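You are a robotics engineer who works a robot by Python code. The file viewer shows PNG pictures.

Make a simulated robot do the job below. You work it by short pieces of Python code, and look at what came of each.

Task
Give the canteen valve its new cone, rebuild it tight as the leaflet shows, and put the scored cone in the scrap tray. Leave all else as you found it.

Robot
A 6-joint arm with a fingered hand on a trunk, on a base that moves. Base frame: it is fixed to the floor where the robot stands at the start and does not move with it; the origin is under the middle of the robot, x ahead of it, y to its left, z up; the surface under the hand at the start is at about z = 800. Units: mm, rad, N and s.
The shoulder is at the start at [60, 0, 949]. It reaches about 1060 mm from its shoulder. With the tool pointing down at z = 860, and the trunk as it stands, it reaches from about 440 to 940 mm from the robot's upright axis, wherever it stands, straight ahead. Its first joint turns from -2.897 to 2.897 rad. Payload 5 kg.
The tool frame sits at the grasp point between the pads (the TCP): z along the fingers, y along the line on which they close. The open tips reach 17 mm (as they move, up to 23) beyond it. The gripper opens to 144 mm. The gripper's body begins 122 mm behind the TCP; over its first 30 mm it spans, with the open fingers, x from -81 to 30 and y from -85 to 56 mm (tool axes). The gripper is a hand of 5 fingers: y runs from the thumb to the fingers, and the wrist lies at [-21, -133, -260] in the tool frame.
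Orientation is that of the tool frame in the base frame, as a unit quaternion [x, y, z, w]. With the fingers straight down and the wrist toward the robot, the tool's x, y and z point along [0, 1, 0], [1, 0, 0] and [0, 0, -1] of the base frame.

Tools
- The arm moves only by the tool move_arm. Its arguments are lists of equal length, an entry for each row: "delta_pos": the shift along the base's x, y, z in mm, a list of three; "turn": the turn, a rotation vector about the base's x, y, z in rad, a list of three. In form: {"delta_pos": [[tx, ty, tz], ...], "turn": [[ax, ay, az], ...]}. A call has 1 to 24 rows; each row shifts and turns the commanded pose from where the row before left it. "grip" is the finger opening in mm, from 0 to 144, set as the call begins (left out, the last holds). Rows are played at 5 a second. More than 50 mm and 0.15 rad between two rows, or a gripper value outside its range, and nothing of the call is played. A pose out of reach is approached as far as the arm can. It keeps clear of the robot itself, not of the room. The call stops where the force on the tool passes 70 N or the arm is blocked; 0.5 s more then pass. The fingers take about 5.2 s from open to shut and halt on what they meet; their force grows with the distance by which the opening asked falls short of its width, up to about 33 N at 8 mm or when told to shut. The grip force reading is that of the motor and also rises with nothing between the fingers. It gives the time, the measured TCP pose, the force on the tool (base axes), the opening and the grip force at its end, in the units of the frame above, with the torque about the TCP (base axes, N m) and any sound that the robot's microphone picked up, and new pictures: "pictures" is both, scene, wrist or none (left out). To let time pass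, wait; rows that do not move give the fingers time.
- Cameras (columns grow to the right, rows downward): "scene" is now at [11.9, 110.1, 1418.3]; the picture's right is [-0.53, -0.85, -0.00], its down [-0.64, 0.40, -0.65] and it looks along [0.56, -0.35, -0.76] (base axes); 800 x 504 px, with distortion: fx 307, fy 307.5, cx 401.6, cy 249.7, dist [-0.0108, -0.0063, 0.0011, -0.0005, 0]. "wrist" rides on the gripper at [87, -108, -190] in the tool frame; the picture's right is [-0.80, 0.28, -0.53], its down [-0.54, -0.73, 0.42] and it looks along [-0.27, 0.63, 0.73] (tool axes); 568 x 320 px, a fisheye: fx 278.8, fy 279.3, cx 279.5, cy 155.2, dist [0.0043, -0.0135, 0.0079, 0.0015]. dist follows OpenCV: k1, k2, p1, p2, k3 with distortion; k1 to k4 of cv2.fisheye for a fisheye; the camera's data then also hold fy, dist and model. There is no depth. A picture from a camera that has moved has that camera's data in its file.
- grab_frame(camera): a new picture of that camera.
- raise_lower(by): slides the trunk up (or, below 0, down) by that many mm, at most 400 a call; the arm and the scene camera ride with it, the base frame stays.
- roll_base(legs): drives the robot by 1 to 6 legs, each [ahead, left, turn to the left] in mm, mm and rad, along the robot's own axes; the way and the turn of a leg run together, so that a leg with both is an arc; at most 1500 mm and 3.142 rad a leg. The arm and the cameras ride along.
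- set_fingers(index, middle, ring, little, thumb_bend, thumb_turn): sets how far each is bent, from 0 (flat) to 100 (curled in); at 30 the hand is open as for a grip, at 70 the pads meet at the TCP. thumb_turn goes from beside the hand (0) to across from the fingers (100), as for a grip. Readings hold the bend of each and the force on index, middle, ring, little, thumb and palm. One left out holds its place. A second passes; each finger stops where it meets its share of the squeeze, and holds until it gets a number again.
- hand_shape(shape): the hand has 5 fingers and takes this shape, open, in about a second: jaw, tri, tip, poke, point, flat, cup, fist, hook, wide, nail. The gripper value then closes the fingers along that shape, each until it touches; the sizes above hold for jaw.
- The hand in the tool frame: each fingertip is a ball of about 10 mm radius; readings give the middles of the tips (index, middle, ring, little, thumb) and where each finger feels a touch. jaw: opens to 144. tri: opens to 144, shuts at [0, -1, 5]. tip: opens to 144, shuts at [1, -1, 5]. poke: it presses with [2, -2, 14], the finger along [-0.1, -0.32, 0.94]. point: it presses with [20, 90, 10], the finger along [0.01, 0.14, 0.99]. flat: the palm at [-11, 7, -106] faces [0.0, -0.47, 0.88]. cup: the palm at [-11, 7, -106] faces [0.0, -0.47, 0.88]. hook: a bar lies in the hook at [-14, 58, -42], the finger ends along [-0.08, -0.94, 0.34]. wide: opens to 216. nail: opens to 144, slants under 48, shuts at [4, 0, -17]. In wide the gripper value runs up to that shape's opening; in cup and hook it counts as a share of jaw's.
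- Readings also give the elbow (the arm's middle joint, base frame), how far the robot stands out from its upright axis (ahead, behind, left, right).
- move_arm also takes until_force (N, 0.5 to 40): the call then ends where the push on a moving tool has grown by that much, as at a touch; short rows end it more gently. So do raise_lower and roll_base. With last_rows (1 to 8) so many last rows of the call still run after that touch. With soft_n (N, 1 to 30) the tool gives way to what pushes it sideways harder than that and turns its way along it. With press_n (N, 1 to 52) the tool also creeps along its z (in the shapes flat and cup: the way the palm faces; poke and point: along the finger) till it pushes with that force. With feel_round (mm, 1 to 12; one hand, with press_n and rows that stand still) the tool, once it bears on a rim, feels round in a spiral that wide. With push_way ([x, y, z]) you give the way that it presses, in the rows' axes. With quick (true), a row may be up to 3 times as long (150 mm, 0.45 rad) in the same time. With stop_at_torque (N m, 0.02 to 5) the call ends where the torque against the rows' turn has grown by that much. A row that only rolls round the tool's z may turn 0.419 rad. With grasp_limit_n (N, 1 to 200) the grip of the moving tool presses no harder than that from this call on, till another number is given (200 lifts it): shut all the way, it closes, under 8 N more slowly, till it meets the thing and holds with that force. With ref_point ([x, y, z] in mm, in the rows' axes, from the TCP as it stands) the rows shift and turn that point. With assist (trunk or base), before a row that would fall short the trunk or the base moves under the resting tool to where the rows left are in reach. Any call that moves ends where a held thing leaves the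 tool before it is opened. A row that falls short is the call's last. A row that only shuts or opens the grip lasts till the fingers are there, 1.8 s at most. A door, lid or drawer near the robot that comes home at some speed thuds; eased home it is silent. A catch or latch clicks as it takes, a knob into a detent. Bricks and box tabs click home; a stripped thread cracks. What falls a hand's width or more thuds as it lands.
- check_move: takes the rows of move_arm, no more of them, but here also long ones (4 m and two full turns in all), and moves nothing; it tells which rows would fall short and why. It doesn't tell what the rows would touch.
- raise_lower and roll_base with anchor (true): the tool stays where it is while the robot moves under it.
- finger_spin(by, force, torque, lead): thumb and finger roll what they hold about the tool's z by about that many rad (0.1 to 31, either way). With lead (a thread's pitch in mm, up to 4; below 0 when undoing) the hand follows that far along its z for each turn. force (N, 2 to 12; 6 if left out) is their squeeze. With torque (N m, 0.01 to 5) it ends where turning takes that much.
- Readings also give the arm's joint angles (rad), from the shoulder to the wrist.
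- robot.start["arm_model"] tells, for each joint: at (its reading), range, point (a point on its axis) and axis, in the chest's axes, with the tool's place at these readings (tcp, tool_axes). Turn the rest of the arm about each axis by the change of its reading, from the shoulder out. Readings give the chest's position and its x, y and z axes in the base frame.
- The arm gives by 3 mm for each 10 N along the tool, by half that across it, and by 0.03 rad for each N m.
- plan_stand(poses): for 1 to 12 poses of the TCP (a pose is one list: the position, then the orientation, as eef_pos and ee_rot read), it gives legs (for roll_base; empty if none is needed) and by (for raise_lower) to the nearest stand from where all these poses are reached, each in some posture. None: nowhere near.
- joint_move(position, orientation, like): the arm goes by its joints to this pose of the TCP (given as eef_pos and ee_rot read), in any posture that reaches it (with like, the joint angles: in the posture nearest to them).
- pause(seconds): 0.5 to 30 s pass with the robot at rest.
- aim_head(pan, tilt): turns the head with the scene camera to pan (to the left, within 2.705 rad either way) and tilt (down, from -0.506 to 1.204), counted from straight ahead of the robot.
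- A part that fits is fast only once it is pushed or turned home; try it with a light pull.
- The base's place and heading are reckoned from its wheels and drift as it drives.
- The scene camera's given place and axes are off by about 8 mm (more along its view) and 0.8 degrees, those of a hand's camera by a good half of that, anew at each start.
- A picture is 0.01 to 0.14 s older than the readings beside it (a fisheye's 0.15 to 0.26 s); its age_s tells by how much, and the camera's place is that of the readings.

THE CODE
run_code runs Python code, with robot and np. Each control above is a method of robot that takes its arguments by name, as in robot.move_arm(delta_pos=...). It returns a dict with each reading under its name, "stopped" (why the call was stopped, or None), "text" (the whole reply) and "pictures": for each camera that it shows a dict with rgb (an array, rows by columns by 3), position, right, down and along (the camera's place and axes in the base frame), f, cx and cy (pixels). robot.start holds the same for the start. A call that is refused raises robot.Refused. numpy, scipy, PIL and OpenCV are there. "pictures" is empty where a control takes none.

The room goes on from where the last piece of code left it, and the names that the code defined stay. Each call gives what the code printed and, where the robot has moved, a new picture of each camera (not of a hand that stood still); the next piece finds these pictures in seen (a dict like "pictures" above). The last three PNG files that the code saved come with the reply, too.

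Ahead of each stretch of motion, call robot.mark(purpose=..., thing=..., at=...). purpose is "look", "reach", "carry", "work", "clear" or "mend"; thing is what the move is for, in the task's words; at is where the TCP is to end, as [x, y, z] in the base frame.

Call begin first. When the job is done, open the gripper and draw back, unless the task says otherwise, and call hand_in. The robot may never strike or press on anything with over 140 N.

Request:
begin()

```text
The code runs in /workdir/runs/start0.
clock: 0.0
eef_pos: [302.4, -426.8, 1064.4]
ee_rot: [0.707, 0.707, -0.001, 0.001]
contact_force: [-0.6, -0.2, 0.6]
wrist_torque: [0.0, 0.03, 0.01]
width: 143.8
gripper_force: 0.0
shape: jaw
bend: [30.0, 30.0, 30.0, 30.0, 30.0, 97.0]
finger forces: [0.1, 0.1, 0.0, 0.1, 0.0, 0.1]
fingertips: [[8.4, 80.6, 4.7], [-16.0, 81.8, 6.0], [-39.4, 82.9, -0.4], [-61.9, 80.4, -26.0], [0.4, -83.2, 2.7]]
joint angles: [1.332, 0.026, 0.0, 1.581, 0.127, 1.677, -1.908]
elbow: [68.3, -45.5, 1301.5]
trunk travel left (down, up): [-358.0, 232.0]
robot x, y, heading: [2.3, -1.6, -0.004]
stands out: [410.0, 319.0, 319.0, 515.0]
chest position: [-0.5, 0.4, 948.4]
chest axes: [[1.0, 0.0, 0.0], [0.0, 1.0, 0.0007], [0.0, -0.0007, 1.0]]
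head pan, tilt: [-0.557, 0.857]
at 0 s; pictures: scene, wrist
```

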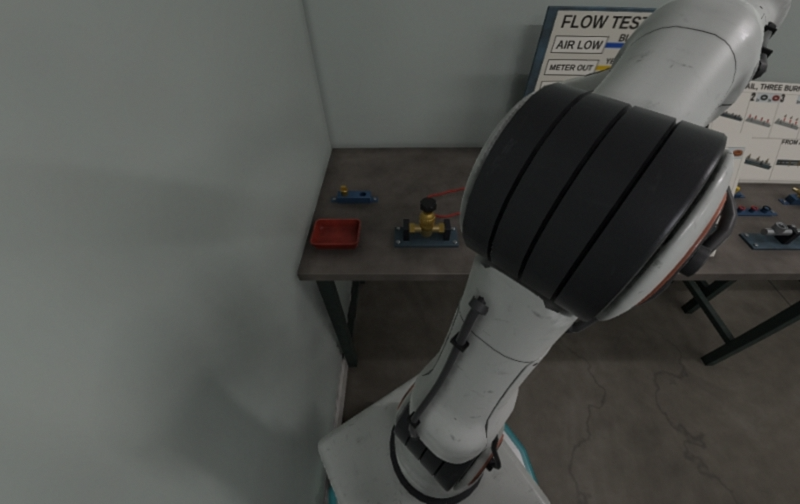

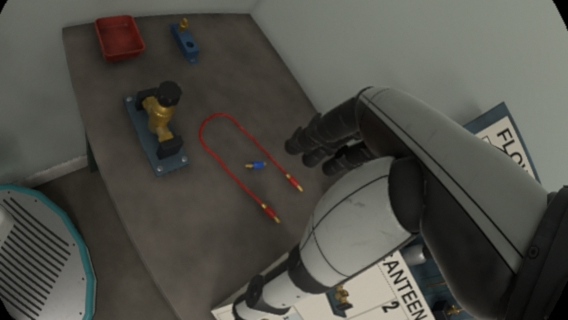

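```python
import numpy as np, cv2
from PIL import Image
s=robot.start
print(s.keys())
print(s['arm_model'])
for k,p in s['pictures'].items():
    print(k,{a:(b if a!='rgb' else b.shape) for a,b in p.items()})
def save(p,name,box=None,z=3):
    im=p['rgb'] if isinstance(p,dict) else p
    if box: im=im[box[1]:box[3],box[0]:box[2]]
    im=cv2.resize(np.ascontiguousarray(im),None,fx=z,fy=z,interpolation=cv2.INTER_CUBIC)
    Image.fromarray(im).save(name)
save(s['pictures']['scene'],'a.png',(280,140,480,290),6)
save(s['pictures']['scene'],'b.png',(520,0,800,290),4)
save(s['pictures']['wrist'],'c.png',None,3)
```

```text
dict_keys(['stopped', 'text', 'clock', 'eef_pos', 'ee_rot', 'contact_force', 'wrist_torque', 'width', 'gripper_force', 'shape', 'bend', 'finger forces', 'fingertips', 'joint angles', 'elbow', 'trunk travel left (down, up)', 'robot x, y, heading', 'stands out', 'chest position', 'chest axes', 'head pan, tilt', 'pictures', 'arm_model'])
{'at': [1.33238, 0.02635, 0.0, 1.58074, 0.12758, 1.67656, -1.90799], 'range': [[-2.86234, 2.86234], [-1.46608, 2.05949], [0.0, 0.0], [0.03491, 2.56563], [-2.86234, 2.86234], [-2.86234, 2.86234], [-3.00197, 3.00197]], 'point': [[60.0, 0.5, -171.4], [60.0, 0.7, 0.2], [60.6, -2.0, 106.3], [71.4, -46.2, 352.9], [102.7, -175.0, 387.3], [168.6, -445.9, 377.4], [210.7, -446.0, 321.5]], 'axis': [[0.0, -0.0007, -1.0], [0.9717, 0.2362, -0.0002], [0.0, 0.0, 0.0], [0.9717, 0.2362, -0.0002], [0.236, -0.9711, -0.0355], [0.9536, -0.2867, 0.0923], [0.6016, -0.0006, -0.7988]], 'slides': [False, False, False, False, False, False, False], 'tcp': [301.9, -424.8, 117.1], 'tool_axes': [[0.0003, 1.0, -0.0006], [1.0, -0.0003, -0.0003], [-0.0003, -0.0006, -1.0]]}
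scene {'position': array([  11.9,  110.1, 1418.3]), 'right': array([-5.284e-01, -8.490e-01, -6.000e-04]), 'down': array([-0.642,  0.4  , -0.654]), 'along': array([ 0.5555, -0.3452, -0.7565]), 'f': 307.0, 'cx': 401.6, 'cy': 249.7, 'fy': 307.5, 'dist': array([-0.0108, -0.0063,  0.0011, -0.0005,  0.    ]), 'model': 'radial', 'age_s': 0.054, 'rgb': (504, 800, 3)}
wrist {'position': array([ 193.3, -339.9, 1252.4]), 'right': array([ 0.2835, -0.7973,  0.5328]), 'down': array([-0.7262, -0.5414, -0.4236]), 'along': array([ 0.6262, -0.2668, -0.7325]), 'f': 278.8, 'cx': 279.5, 'cy': 155.2, 'fy': 279.3, 'dist': array([ 0.0043, -0.0135,  0.0079,  0.0015]), 'model': 'fisheye', 'age_s': 0.247, 'rgb': (320, 568, 3)}
at 0 s; pictures: a.png, b.png, c.png
```

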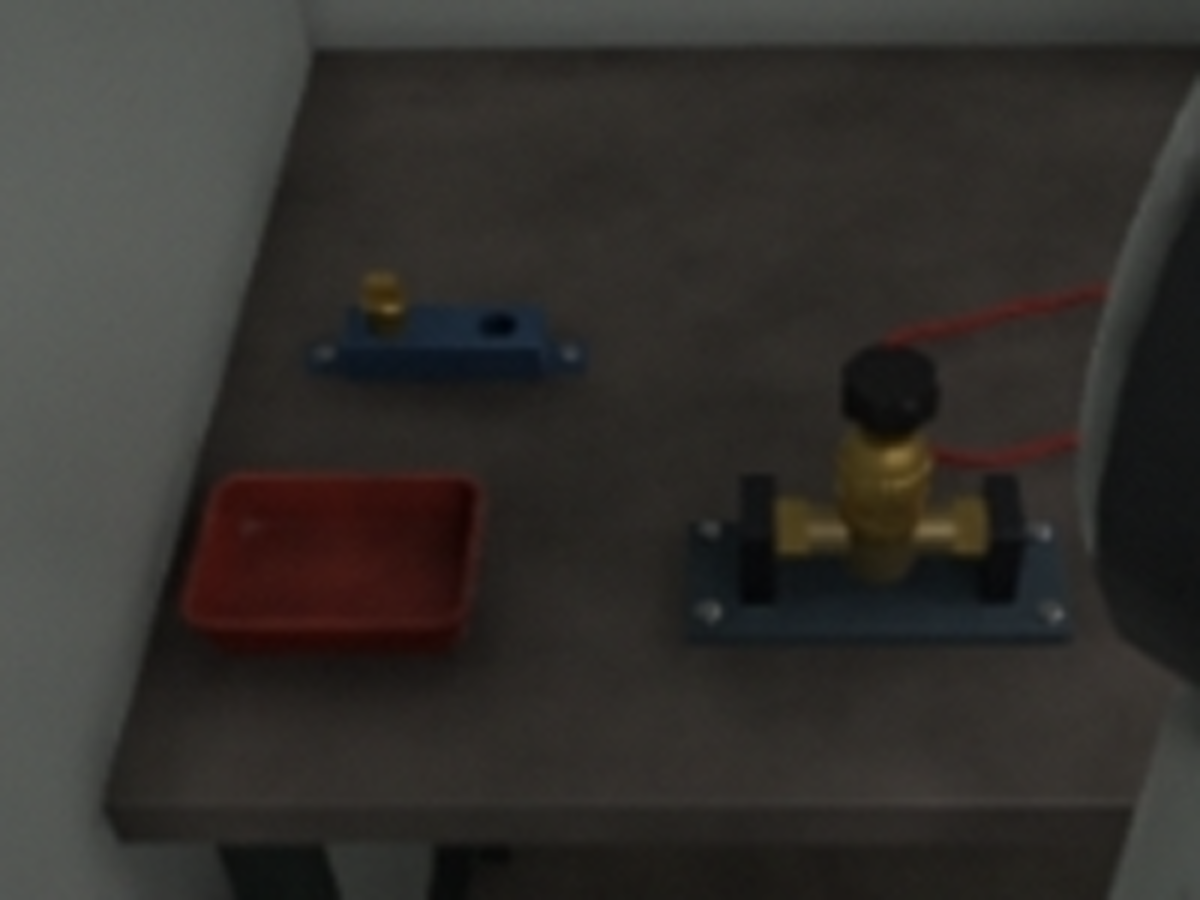

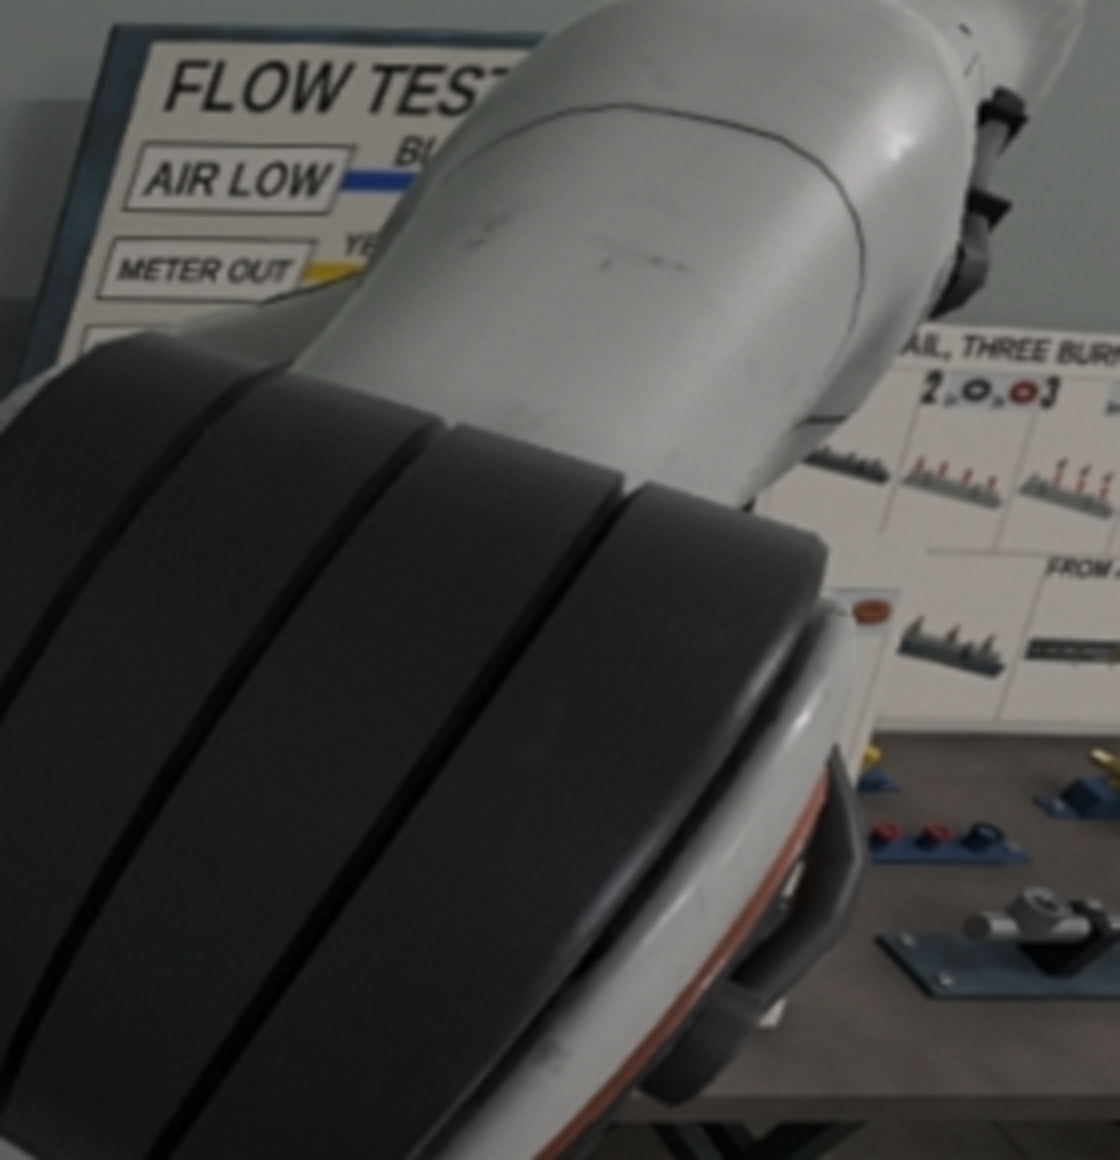

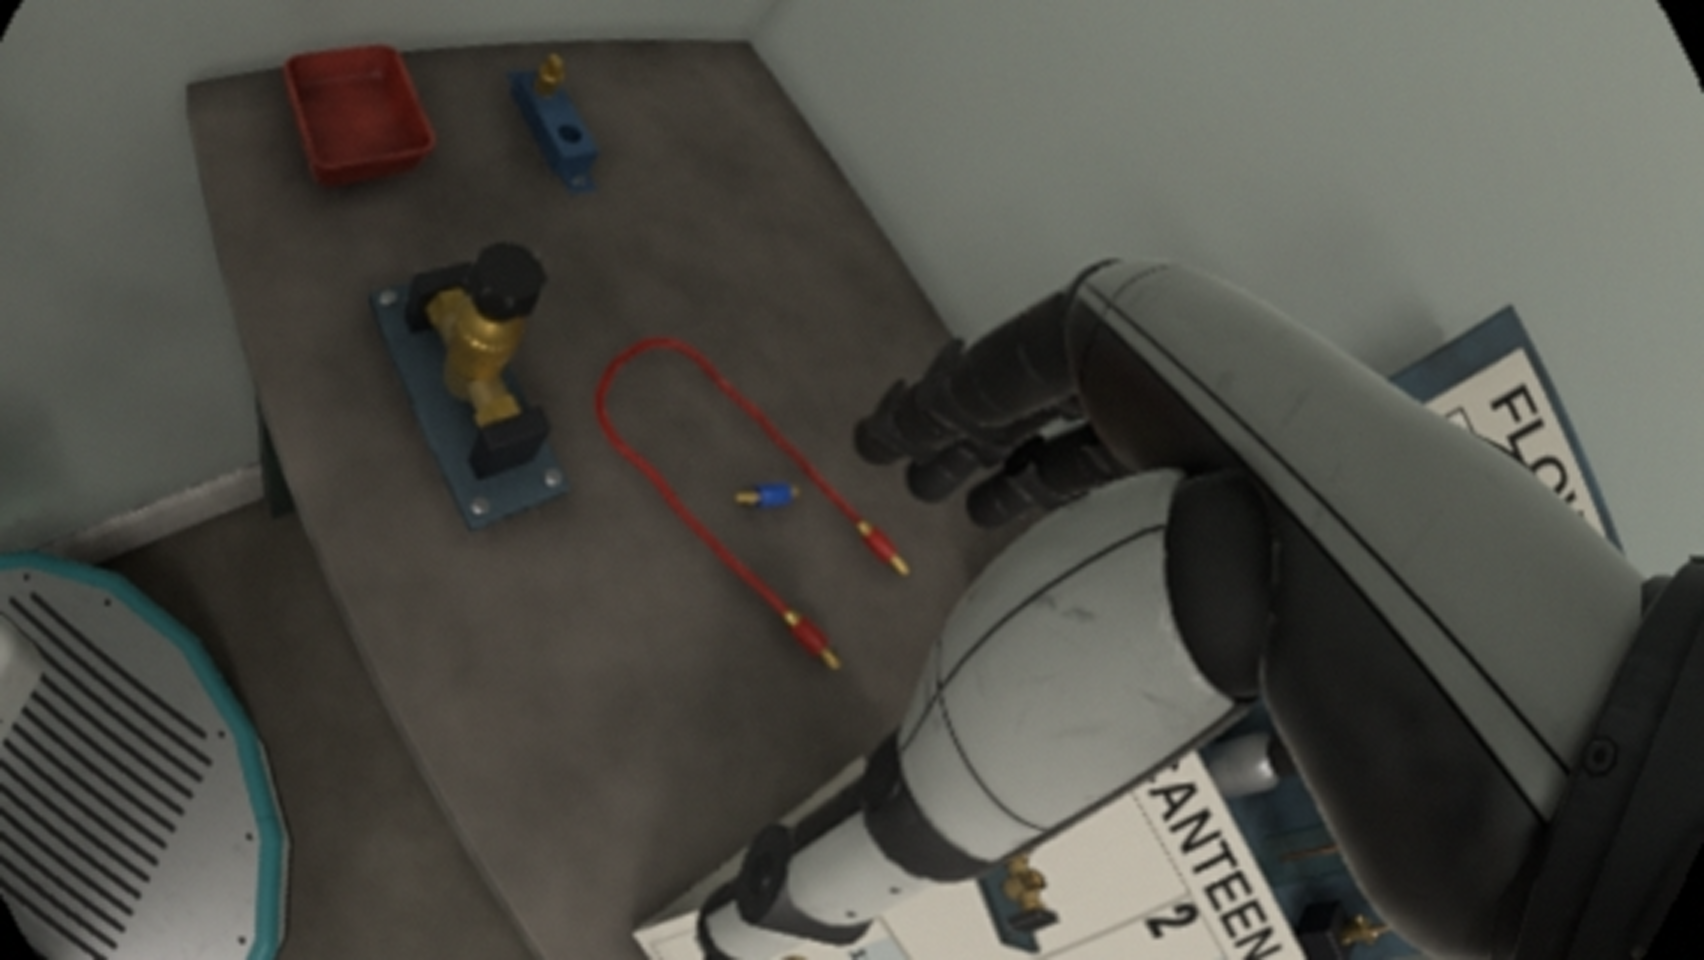

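```python
from scipy.spatial.transform import Rotation as Rot
from scipy.optimize import least_squares
np.set_printoptions(precision=3,suppress=True)
def Kof(p): return np.array([[p['f'],0,p['cx']],[0,p['fy'],p['cy']],[0,0,1.]])
def Rof(p):
    M=np.array([p['right'],p['down'],p['along']],float).T
    u,_,vt=np.linalg.svd(M); return u@vt
def ray(p,uv):
    a=np.array(uv,float).reshape(-1,1,2)
    if p['model']=='fisheye': n=cv2.fisheye.undistortPoints(a,Kof(p),np.array(p['dist'],float))
    else: n=cv2.undistortPoints(a,Kof(p),np.array(p['dist'],float))
    n=n.reshape(-1,2); d=np.c_[n,np.ones(len(n))]@Rof(p).T
    d/=np.linalg.norm(d,axis=1)[:,None]
    return d[0] if np.ndim(uv)==1 else d
def atz(p,uv,z):
    d=ray(p,uv); o=np.array(p['position']); return o+d*((z-o[2])/d[...,2])[...,None]
def proj(p,X):
    X=np.array(X,float); one=X.ndim==1
    c=((X.reshape(-1,3)-p['position'])@Rof(p)).reshape(-1,1,3)
    if p['model']=='fisheye': uv,_=cv2.fisheye.projectPoints(c,np.zeros(3),np.zeros(3),Kof(p),np.array(p['dist'],float))
    else: uv,_=cv2.projectPoints(c,np.zeros(3),np.zeros(3),Kof(p),np.array(p['dist'],float))
    uv=uv.reshape(-1,2); return uv[0] if one else uv
def tri(*obs):
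    A=np.zeros((3,3));b=np.zeros(3)
    for p,uv in obs:
        d=ray(p,uv);M=np.eye(3)-np.outer(d,d);A+=M;b+=M@p['position']
    X=np.linalg.solve(A,b)
    return X,[float(np.linalg.norm(np.cross(X-p['position'],ray(p,uv)))) for p,uv in obs]
S0=s['pictures']['scene'];W0=s['pictures']['wrist']
a=lambda x,y:(280+(x+.5)/6-.5,140+(y+.5)/6-.5)
c=lambda x,y:((x+.5)/3-.5,(y+.5)/3-.5)
for n,u,v in [('screwNL',a(710,610),c(388,297)),('screwNR',a(1050,612),c(480,506)),('screwFR',a(1040,532),c(553,478)),('knobtop',a(890,378),c(510,270)),('hole',a(498,324),c(569,133)),('cone top',a(380,283),c(553,62)),('tbl NL',a(105,805),c(188,85)),('tbl FL',a(314,50),c(750,41)),('hs',a(570,353),c(579,181))]:
    print(n,tri((S0,u),(W0,v)))
for n,v in [('leaf BL',c(635,932))]: print(n,atz(W0,v,800))
print(atz(S0,(714,256),800))
print(atz(S0,(345,362),0),atz(S0,(338,425),0))
```

```text
screwNL (array([ 489.34 , -177.935,  802.212]), [4.770674978704707, 4.7706749787047995])
screwNR (array([ 405.125, -306.448,  804.858]), [5.282286566540247, 5.282286566540195])
screwFR (array([ 447.817, -334.15 ,  804.145]), [5.300944411417967, 5.3009444114180395])
knobtop (array([ 472.904, -256.247,  914.446]), [4.661213178920681, 4.66121317892061])
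hole (array([ 712.297, -185.419,  807.22 ]), [6.25856812128731, 6.258568121287264])
cone top (array([ 743.243, -136.629,  833.847]), [5.582129070288689, 5.5821290702889375])
tbl NL (array([548.198,  90.471, 782.178]), [2.810900451360649, 2.810900451360797])
tbl FL (array([1064.752, -227.803,  772.242]), [6.305066578442469, 6.305066578442218])
hs (array([ 692.66 , -215.935,  788.246]), [6.475174289475705, 6.4751742894756505])
leaf BL [ 226.946 -492.368  800.   ]
[   7.009 -869.069  800.   ]
[608.072  49.652   0.   ] [386.168 185.135   0.   ]
at 0 s; pictures: none, as the robot has not moved
```

```python
U=np.array([-0.528,-0.849,0]);U/=np.linalg.norm(U);V=np.array([-U[1],U[0],0]);Z=np.array([0,0,1.])
T2B=np.c_[U,V,Z]
tb=lambda X:np.array(X)@T2B
bt=lambda X:np.array(X)@T2B.T
print(V)
d=ray(S0,(744.5,147.5));o=S0['position'];t=(740-o@U)/(d@U);print('TR',tb(o+t*d))
print('BR',tb(atz(S0,(714.5,256),795)),'BL',tb(atz(W0,c(635,932),795)))
for uv in [c(1195,750),c(1305,958)]:
    print([tb(atz(W0,uv,z)) for z in (1000,1030,1060)])
AM=s['arm_model']
def chest(r):
    return np.array(r['chest position']),np.array(r['chest axes']).T
def fk(q,ch=None,full=False):
    cp,cR=ch or chest(last)
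    R=np.eye(3);t=np.zeros(3);pts=[]
    for i in range(7):
        ax=np.array(AM['axis'][i]);p=np.array(AM['point'][i])
        pts.append(cp+cR@(R@p+t))
        if np.linalg.norm(ax)<.5: continue
        Ri=Rot.from_rotvec(ax/np.linalg.norm(ax)*(q[i]-AM['at'][i])).as_matrix()
        t=t+R@(p-Ri@p);R=R@Ri
    P=cp+cR@(R@np.array(AM['tcp'])+t);M=cR@R@np.array(AM['tool_axes']).T
    return (P,M,np.array(pts)) if full else (P,M)
last=s
IDX=[0,1,3,4,5,6]
def ik(P,M,q0=None,ch=None):
    q0=np.array(last['joint angles'] if q0 is None else q0,float)
    def f(x):
        q=np.zeros(7);q[IDX]=x;p,m=fk(q,ch)
        return np.r_[(p-P),300*Rot.from_matrix(m@M.T).as_rotvec()]
    lo=np.array(AM['range'])[IDX,0];hi=np.array(AM['range'])[IDX,1]
    r=least_squares(f,np.clip(q0[IDX],lo+1e-4,hi-1e-4),bounds=(lo,hi))
    q=np.zeros(7);q[IDX]=r.x;return q,np.linalg.norm(r.fun)
print(fk(s['joint angles'],full=True))
R0=np.array([[0,1,0],[1,0,0],[0,0,-1.]]).T
def Rdown(yaw): return Rot.from_rotvec([0,0,yaw]).as_matrix()@R0
M0=Rot.from_quat(s['ee_rot']).as_matrix()
CP=M0.T@(W0['position']-s['eef_pos']);CR=M0.T@Rof(W0);print(CP,CR.T)
def wcam(P,M):
    p=dict(W0);R=M@CR;p.update(position=P+M@CP,right=R[:,0],down=R[:,1],along=R[:,2]);return p
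for yaw in (0.5,0,-.56,-1,-1.5,-2):
    print(yaw,ik(np.array([470,-255,900.]),Rdown(yaw)),ik(np.array([740,-137,830.]),Rdown(yaw)))
```

```text
[ 0.849 -0.528  0.   ]
TR [ 740.     617.797 1031.007]
BR [742.462 469.065 795.   ] BL [299.489 453.947 795.   ]
[array([ 368.639,  683.127, 1000.   ]), array([ 346.996,  642.777, 1030.   ]), array([ 325.354,  602.427, 1060.   ])]
[array([ 532.064,  682.118, 1000.   ]), array([ 490.997,  641.888, 1030.   ]), array([ 449.93 ,  601.658, 1060.   ])]
(array([ 301.422, -424.21 , 1065.205]), array([[-0.   ,  1.   , -0.001],
       [ 1.   ,  0.   ,  0.   ],
       [ 0.   , -0.001, -1.   ]]), array([[  59.5  ,    1.02 ,  777.   ],
       [  59.5  ,    1.1  ,  948.6  ],
       [  60.092,   -1.638, 1054.7  ],
       [  70.889,  -45.923, 1301.285],
       [ 102.237, -174.732, 1335.606],
       [ 168.24 , -445.601, 1325.542],
       [ 210.317, -445.632, 1269.624]]))
[  86.368 -109.1   -188.245] [[-0.799  0.284 -0.531]
 [-0.54  -0.726  0.425]
 [-0.265  0.626  0.733]]
0.5 (array([ 0.84 ,  0.078,  0.   ,  1.929,  0.364,  1.284, -2.029]), np.float64(1.8042545377594297e-13)) (array([ 0.367,  0.574,  0.   ,  1.423,  0.429,  0.952, -1.515]), np.float64(3.6956970412057815e-13))
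0 (array([ 0.786, -0.093,  0.   ,  2.117,  0.446,  0.873, -1.434]), np.float64(8.314624705864026e-13)) (array([ 0.283,  0.452,  0.   ,  1.611,  0.231,  0.557, -0.705]), np.float64(4.752071513366719e-13))
-0.56 (array([ 0.618, -0.21 ,  0.   ,  2.23 , -0.066,  0.554, -0.255]), np.float64(2.889366839237536e-13)) (array([ 0.152,  0.434,  0.   ,  1.639, -0.656,  0.601,  0.623]), np.float64(2.5507927056999954e-13))
-1 (array([ 0.451, -0.195,  0.   ,  2.216, -0.752,  0.729,  0.739]), np.float64(6.173796108382357e-13)) (array([ 0.063,  0.51 ,  0.   ,  1.522, -0.974,  0.968,  1.102]), np.float64(2.2128399849951941e-13))
-1.5 (array([ 0.317, -0.072,  0.   ,  2.095, -1.048,  1.154,  1.246]), np.float64(4.227125923992035e-13)) (array([ 0.01 ,  0.678,  0.   ,  1.256, -1.111,  1.465,  1.311]), np.float64(2.647220892176252e-13))
-2 (array([ 0.275,  0.102,  0.   ,  1.901, -1.125,  1.571,  1.492]), np.float64(4.469131143236408e-13)) (array([ 0.011,  0.927,  0.   ,  0.835, -1.268,  2.039,  1.337]), np.float64(6.000138525789564e-13))
at 0 s; pictures: none, as the robot has not moved
```

```python
from scipy.ndimage import distance_transform_edt, map_coordinates
from scipy.optimize import minimize
poly=np.array([(700,960),(700,900),(745,835),(865,790),(900,720),(950,600),(1000,540),(905,500),(850,440),(950,340),(1100,255),(1200,265),(1420,400),(1650,580),(1704,560),(1704,960)])/3
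PAD=600
m=np.zeros((320+2*PAD,568+2*PAD),np.uint8);m[PAD:-PAD,PAD:-PAD]=1
cv2.fillPoly(m,[(poly+PAD).astype(np.int32)],0)
SD=distance_transform_edt(m)-distance_transform_edt(1-m)
LC=bt([[299,622,1035],[742,622,1035],[742,460,795],[299,455,795]])
LP=np.vstack([LC[i]+(LC[(i+1)%4]-LC[i])*t for i in range(4) for t in (0,.25,.5,.75)])
Ln=np.cross(LC[3]-LC[0],LC[1]-LC[0]);Ln/=np.linalg.norm(Ln);print(tb(Ln))
HP=np.array([[9,92,15],[-60,90,0],[0,-93,13]])
q0=np.array(s['joint angles']);qn,_=ik(np.array([470,-255,990.]),Rdown(-.56))
def ev(x):
    q=np.zeros(7);q[IDX]=x;P,M=fk(q);cam=wcam(P,M);uv=proj(cam,LP)
    sd=map_coordinates(SD,[np.clip(uv[:,1]+PAD,0,1500),np.clip(uv[:,0]+PAD,0,1760)],order=1)
    cu=uv[::4];L=[np.linalg.norm(cu[i]-cu[(i+1)%4]) for i in range(4)]
    res=min(L[0]/443,L[2]/443,L[1]/290,L[3]/290)
    hp=P+HP@M.T;cl=((hp-LC[0])@Ln).min()
    return q,P,M,uv,sd,res,cl,hp[:,2].min()
def cost(x,w):
    q,P,M,uv,sd,res,cl,zm=ev(x)
    return (np.maximum(10-sd,0)**2).sum()*.01-w*res+np.linalg.norm(q-q0)+np.linalg.norm(q-qn)+max(70-cl,0)**2*.01+max(960-zm,0)**2*.01
for w in (5,12,25):
  best=None
  for yaw,uu,vv in ((-2,350,300),(-1.5,400,350),(-1,500,350),(-2.5,300,300)):
    qi,_=ik(bt([uu,vv,1050]),Rdown(yaw))
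    r=minimize(cost,qi[IDX],args=(w,),method='Nelder-Mead',options=dict(maxfev=1500))
    if best is None or r.fun<best.fun: best=r
  q,P,M,uv,sd,res,cl,zm=ev(best.x)
  print(w,q,'P',P,tb(P),'rot',Rot.from_matrix(M@M0.T).as_rotvec(),'res',res,'cl',cl,zm,sd.min(),uv[::4].round().tolist())
```

```text
[-0.    -0.821  0.571]
5 [ 1.744  0.166  0.     1.471  0.237  0.939 -1.023] P [  40.881 -662.582 1068.637] [ 541.06   384.631 1068.637] rot [-0.155 -0.115 -1.199] res 0.5031706311154351 cl 148.97616728525188 1039.924964438511 9.780624629422213 [[26.0, 9.0], [307.0, 84.0], [256.0, 221.0], [17.0, 235.0]]
12 [ 1.782  0.19   0.     1.49   0.209  0.988 -0.938] P [  23.584 -648.972 1038.245] [ 538.637  362.755 1038.245] rot [-0.03  -0.111 -1.296] res 0.5184306549904704 cl 149.9954205907626 1016.1531008132282 9.398047872218058 [[12.0, 9.0], [311.0, 46.0], [274.0, 192.0], [33.0, 235.0]]
25 [ 1.845  0.69   0.     0.706  0.116  1.553 -1.28 ] P [  -2.548 -734.399 1058.546] [ 624.98   385.68  1058.546] rot [ 0.04  -0.106 -1.021] res 0.5566137341722666 cl 131.25811026512014 1039.1708347269198 7.877811792128685 [[19.0, 9.0], [313.0, 76.0], [259.0, 228.0], [14.0, 206.0]]
at 0 s; pictures: none, as the robot has not moved
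```

```python
from scipy.spatial.transform import Slerp
from scipy.interpolate import CubicSpline
def pose(r=None):
    r=r or last
    return np.array(r['eef_pos'],float),Rot.from_quat(r['ee_rot']).as_matrix()
def show(r,keys=('stopped','eef_pos','contact_force','wrist_torque','width','gripper_force','finger forces','joint angles')):
    print({k:(np.round(r[k],3).tolist() if isinstance(r.get(k),(list,np.ndarray)) else r.get(k)) for k in keys})
def chaikin(pts,rad):
    pts=[np.array(p,float) for p in pts];out=[pts[0]]
    for i in range(1,len(pts)-1):
        a_,b_,c_=pts[i-1:i+2];la=np.linalg.norm(a_-b_);lc=np.linalg.norm(c_-b_)
        p0=b_+(a_-b_)/la*min(rad,la/2);p2=b_+(c_-b_)/lc*min(rad,lc/2)
        out+=[(1-t)**2*p0+2*t*(1-t)*b_+t*t*p2 for t in np.linspace(0,1,12)]
    out.append(pts[-1]);return np.array(out)
def rows(P,M=None,via=(),step=35,astep=.11,rad=40,tr=(0,1),frm=None,n=None):
    P0,M0_=frm or pose();M=M0_ if M is None else M
    path=chaikin([P0,*via,P],rad);sl=np.r_[0,np.cumsum(np.linalg.norm(np.diff(path,axis=0),axis=1))]
    rv=Rot.from_matrix(M@M0_.T).as_rotvec()
    for N in range(n or 2,200):
        t=np.linspace(0,1,N+1);e=.35*t+.65*(3*t*t-2*t**3)
        pts=np.c_[[np.interp(e*sl[-1],sl,path[:,k]) for k in range(3)]].T
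        er=np.clip((e-tr[0])/(tr[1]-tr[0]),0,1)
        dp=np.diff(pts,axis=0);dr=np.diff(er)[:,None]*rv
        if np.linalg.norm(dp,axis=1).max()<=step and np.linalg.norm(dr,axis=1).max()<=astep: break
    return dp,dr
LOG=[]
def do(name,**kw):
    global last
    r=getattr(robot,name)(**kw);LOG.append((name,kw,r))
    if 'eef_pos' in r: last=r
    return r
def play(dp,dr,**kw):
    for i in range(0,len(dp),24):
        r=do('move_arm',delta_pos=np.array(dp[i:i+24],float).tolist(),turn=np.array(dr[i:i+24],float).tolist(),**kw)
        if r['stopped']: break
    return r
def chk(dp,dr):
    if len(dp)>24:
        k=int(np.ceil(len(dp)/24));dp=[dp[i:i+k].sum(0) for i in range(0,len(dp),k)];dr=[dr[i:i+k].sum(0) for i in range(0,len(dr),k)]
    print(robot.check_move(delta_pos=np.array(dp).tolist(),turn=np.array(dr).tolist())['text'])
def grab(cam,n=6):
    ps=[robot.grab_frame(camera=cam)['pictures'][cam] for _ in range(n)]
    p=dict(ps[-1]);p['rgb']=np.mean([q['rgb'] for q in ps],axis=0).round().astype(np.uint8);p['spread']=float(np.std([q['rgb'] for q in ps],axis=0).mean());return p
Ml=Rot.from_rotvec([-0.12,-0.11,-1.22]).as_matrix()@M0
dp,dr=rows([36,-659,1062],Ml,step=45,astep=.14);print(len(dp));chk(dp,dr)
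robot.mark(purpose='look',thing='leaflet',at=[36,-659,1062])
r=play(dp,dr);show(r)
W1=grab('wrist');S1=grab('scene');print(W1['spread'],S1['spread'])
save(W1,'a.png',(0,0,360,280),4)
```

```text
12
every row is in reach
fingertips at the last pose, as now bent (base frame): [[72.0, -731.0, 1069.0], [48.0, -740.0, 1069.0], [27.0, -748.0, 1076.0], [5.0, -749.0, 1102.0], [7.0, -581.0, 1047.0]]
{'stopped': None, 'eef_pos': [34.7, -657.3, 1062.1], 'contact_force': [0.8, -0.9, 0.1], 'wrist_torque': [-0.01, 0.0, 0.01], 'width': 143.7, 'gripper_force': 0.0, 'finger forces': [0.0, 0.0, 0.0, 0.1, 0.0, 0.0], 'joint angles': [1.759, 0.164, 0.0, 1.478, 0.232, 0.965, -1.011]}
5.465502957924532 0.6631749594163812
at 4 s; pictures: scene, wrist, a.png
```

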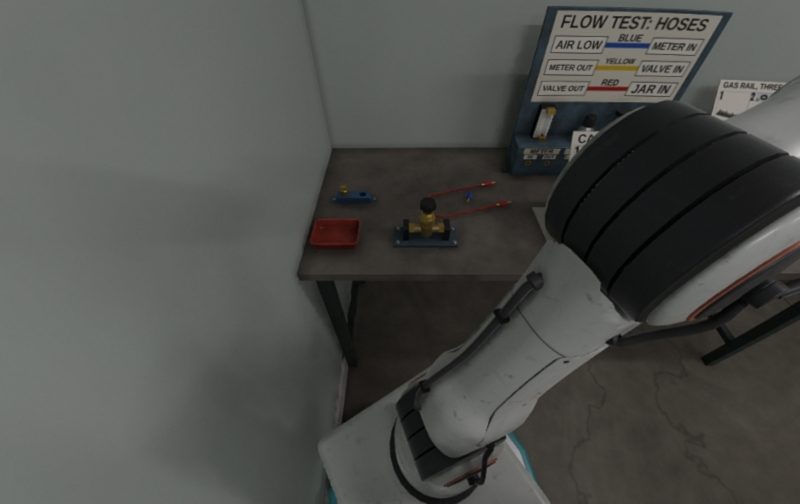

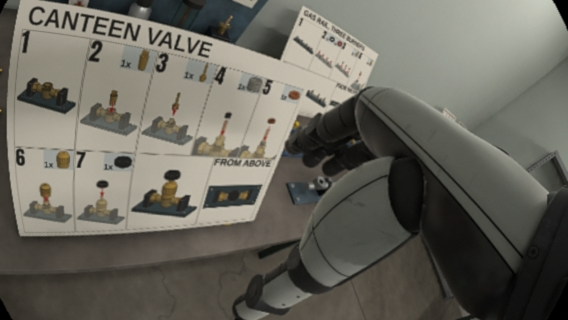

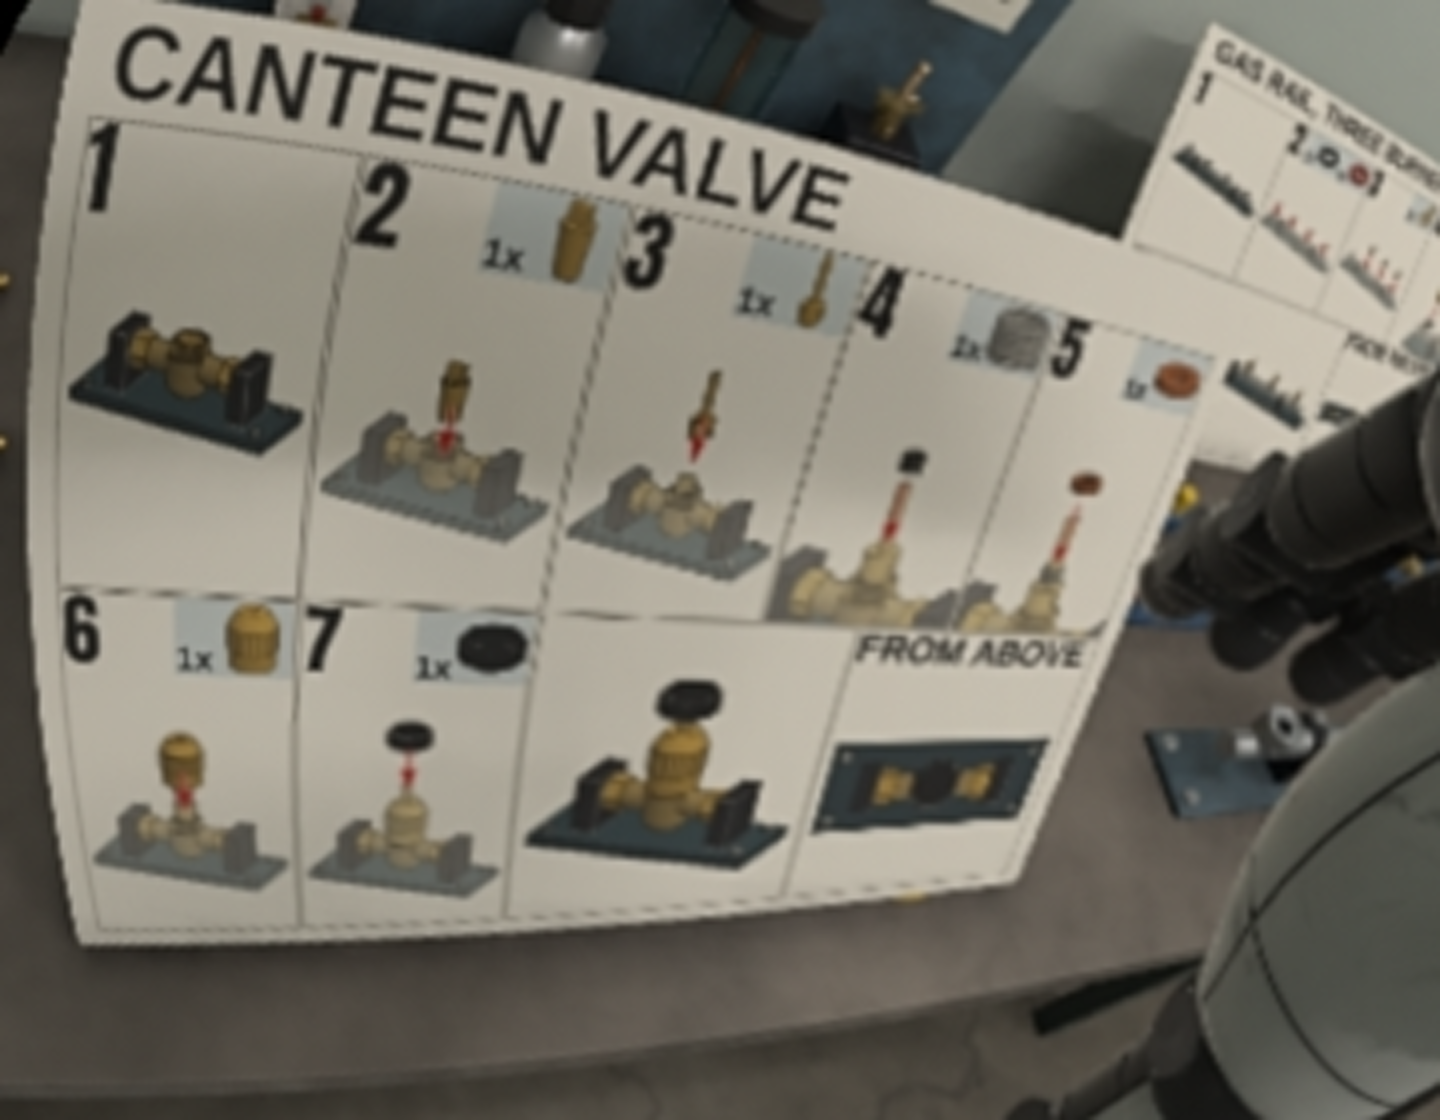

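```python
W1=grab('wrist',10);print(W1['spread'])
def virt(p,uv,fov=.3,size=900,up=Z,X=None,gain=1.):
    d=ray(p,uv) if X is None else (np.array(X)-p['position'])/np.linalg.norm(np.array(X)-p['position'])
    rr=np.cross(d,up);rr/=np.linalg.norm(rr);dn=np.cross(d,rr);f=size/2/np.tan(fov/2)
    g=(np.arange(size)-(size-1)/2)/f;gx,gy=np.meshgrid(g,g)
    D=d+gx[...,None]*rr+gy[...,None]*dn
    q=proj(p,p['position']+100*D.reshape(-1,3)).reshape(size,size,2).astype(np.float32)
    im=cv2.remap(p['rgb'],q[...,0],q[...,1],cv2.INTER_LANCZOS4)
    im=np.clip(im.astype(float)*gain,0,255).astype(np.uint8)
    return dict(rgb=im,position=np.array(p['position']),right=rr,down=dn,along=d,f=f,fy=f,cx=(size-1)/2,cy=(size-1)/2,dist=np.zeros(5),model='radial')
def sv(p,n): Image.fromarray(p['rgb'] if isinstance(p,dict) else p).save(n)
sv(virt(W1,(140,100),.55,1200),'a.png');sv(virt(W1,(245,115),.45,1200),'b.png');sv(virt(W1,(100,188),.7,1300),'c.png')
```

```text
5.079754840530663
at 4 s; pictures: a.png, b.png, c.png
```

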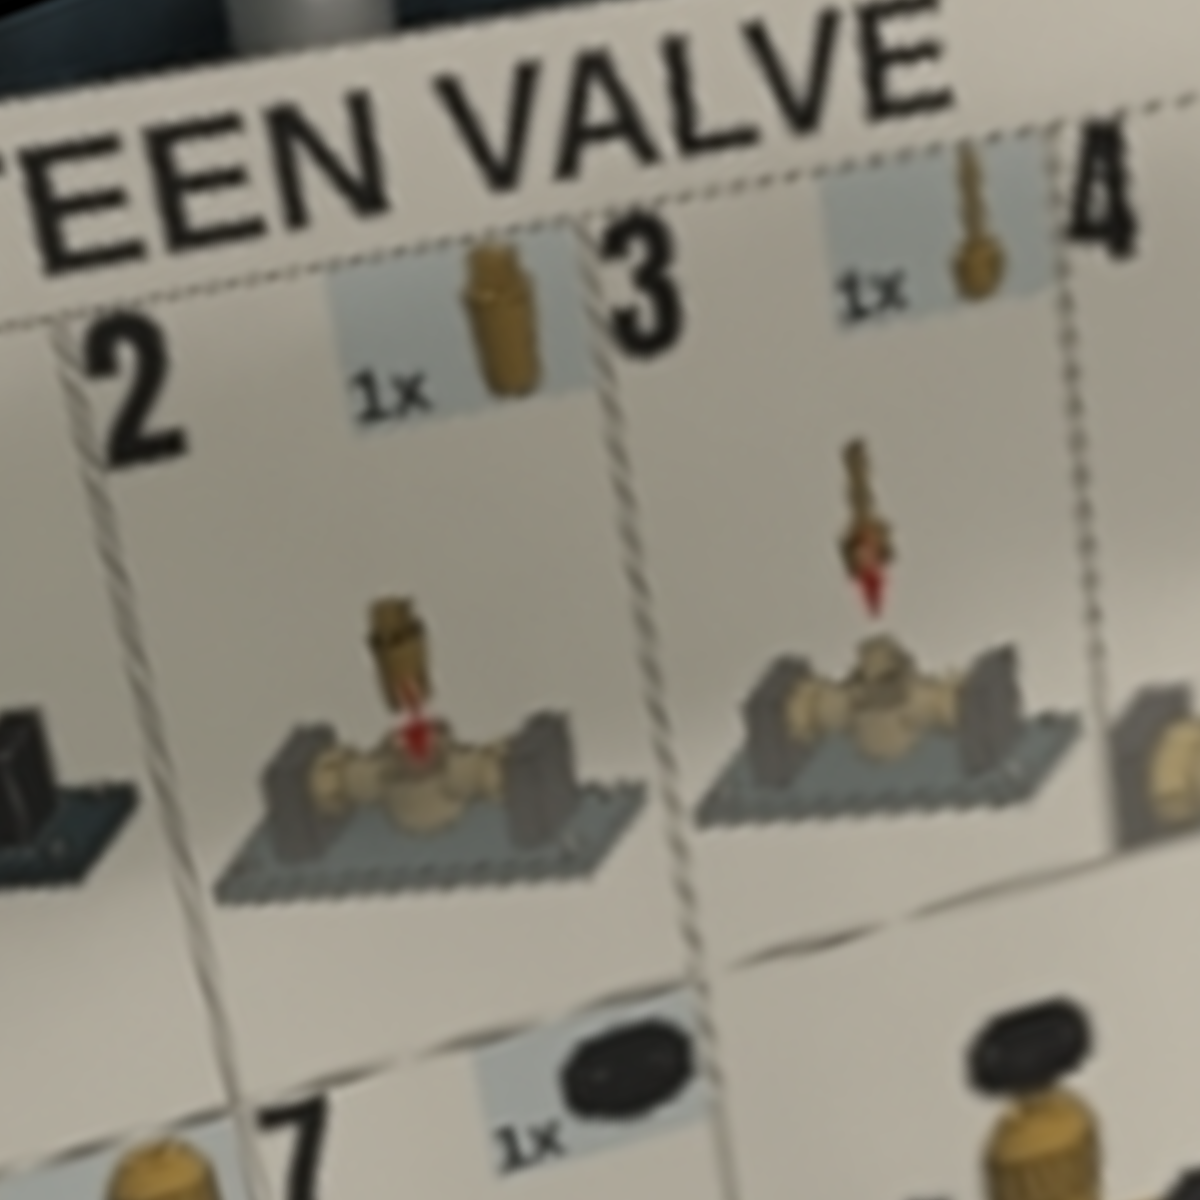

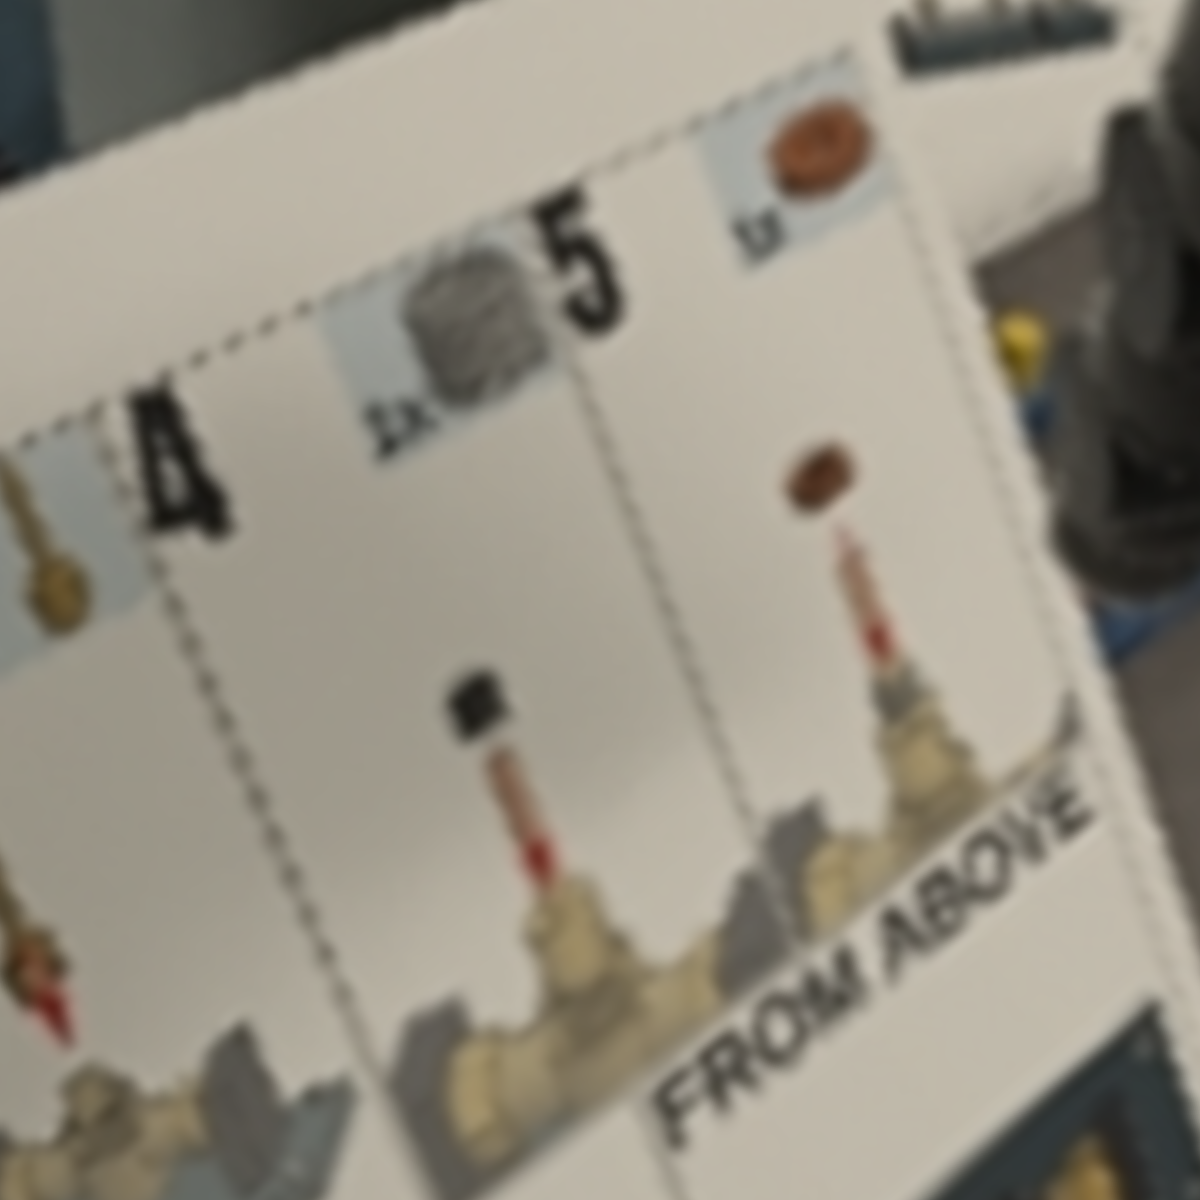

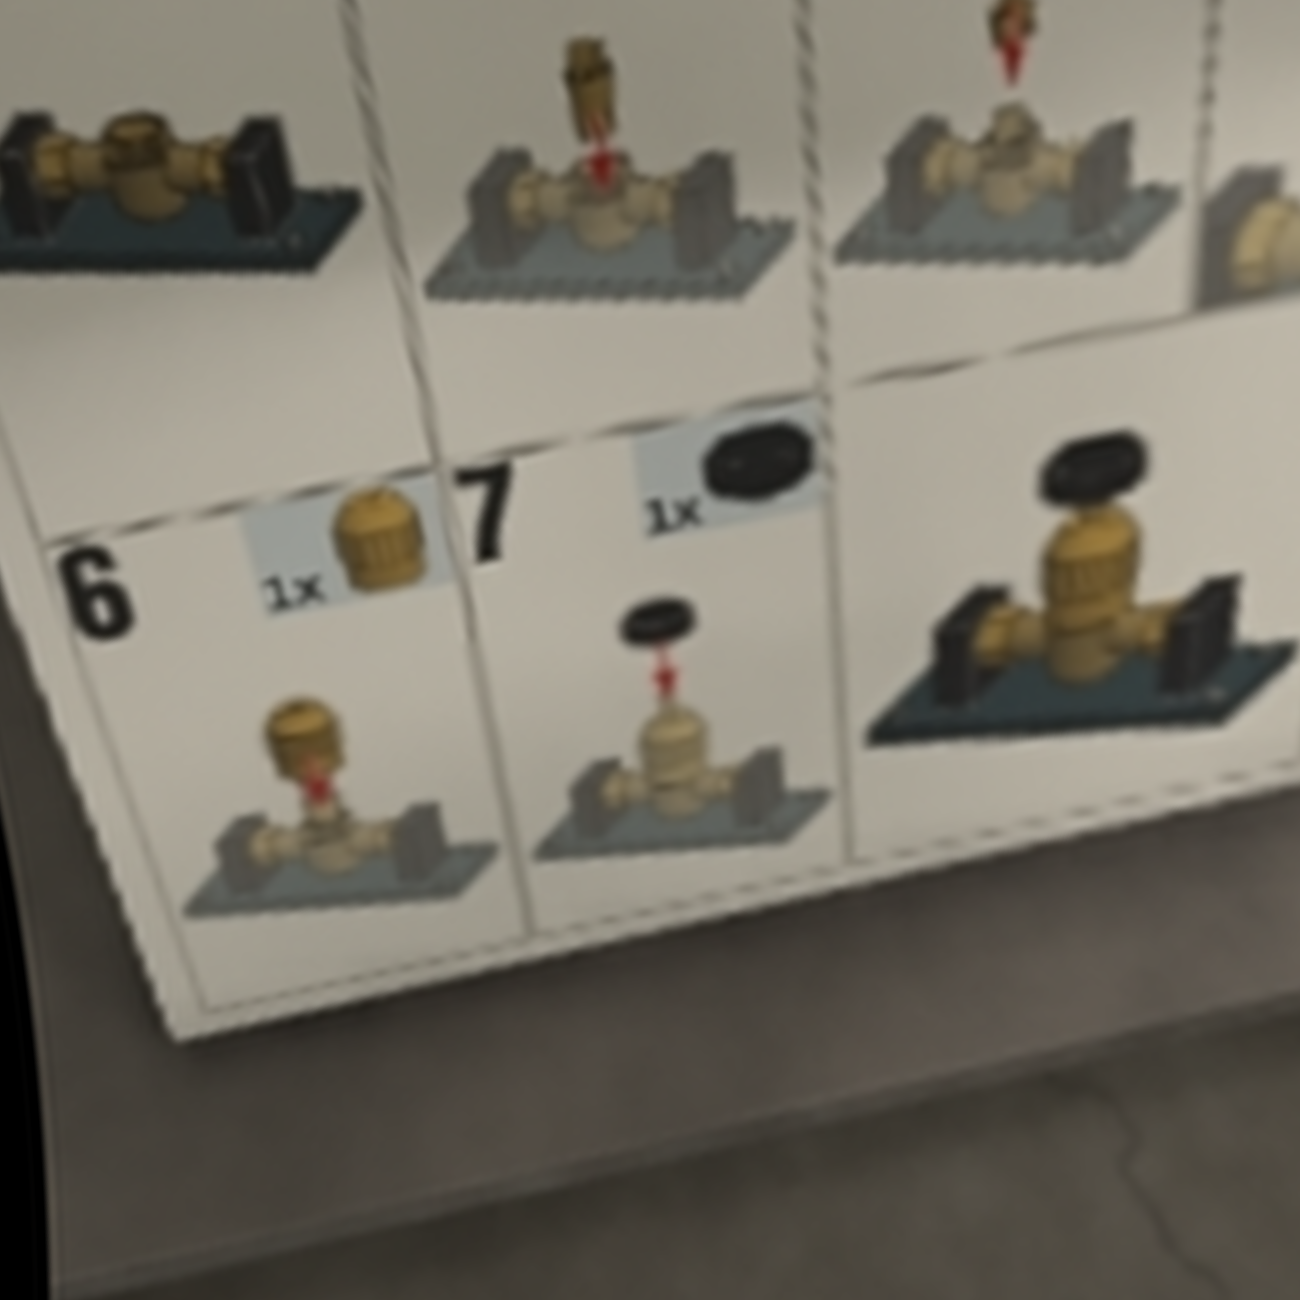

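```python
print(last['text'])
P1,M1=pose()
print(M1.T@(W1['position']-P1),(M1.T@Rof(W1)).T)
print(fk(last['joint angles']),M1)
g=robot.grab_frame(camera='wrist');print(g.keys(),g['text'])
print(S1['position'],S1['along'])
sv(virt(S1,(427,222),.25,1000,gain=1.8),'a.png');sv(virt(S1,(350,210),.3,1000,gain=1.8),'b.png');sv(virt(W0,(160,115),.4,1000,gain=1.6),'c.png')
```

```text
clock: 3.6
eef_pos: [34.7, -657.3, 1062.1]
ee_rot: [0.982, 0.172, -0.002, 0.079]
contact_force: [0.8, -0.9, 0.1]
wrist_torque: [-0.01, 0.0, 0.01]
width: 143.7
gripper_force: 0.0
shape: jaw
bend: [30.0, 30.0, 30.0, 30.0, 30.0, 97.0]
finger forces: [0.0, 0.0, 0.0, 0.1, 0.0, 0.0]
fingertips: [[8.4, 80.6, 4.7], [-16.0, 81.8, 6.0], [-39.4, 82.9, -0.4], [-61.9, 80.4, -26.0], [0.4, -83.2, 2.7]]
joint angles: [1.759, 0.164, 0.0, 1.478, 0.232, 0.965, -1.011]
elbow: [43.0, -92.8, 1290.1]
joints allow a turn about the tool's z of: [2.269, -1.222]
trunk travel left (down, up): [-358.0, 232.0]
robot x, y, heading: [2.3, -1.6, -0.004]
stands out: [319.0, 319.0, 319.0, 764.0]
chest position: [-0.7, 0.2, 948.7]
chest axes: [[1.0, 0.0, 0.0006], [0.0, 1.0, 0.001], [-0.0006, -0.001, 1.0]]
head pan, tilt: [-0.557, 0.857]
[  86.803 -107.26  -189.532] [[-0.796  0.287 -0.533]
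 [-0.543 -0.726  0.421]
 [-0.266  0.625  0.734]]
(array([  35.1  , -655.607, 1064.045]), array([[ 0.941,  0.338,  0.023],
       [ 0.338, -0.928, -0.155],
       [-0.031,  0.153, -0.988]])) [[ 0.941  0.338  0.023]
 [ 0.337 -0.928 -0.156]
 [-0.031  0.154 -0.988]]
dict_keys(['stopped', 'text', 'taken', 'pictures']) taken
[  11.   109.6 1418.4] [ 0.556 -0.345 -0.756]
at 4 s; pictures: a.png, b.png, c.png
```

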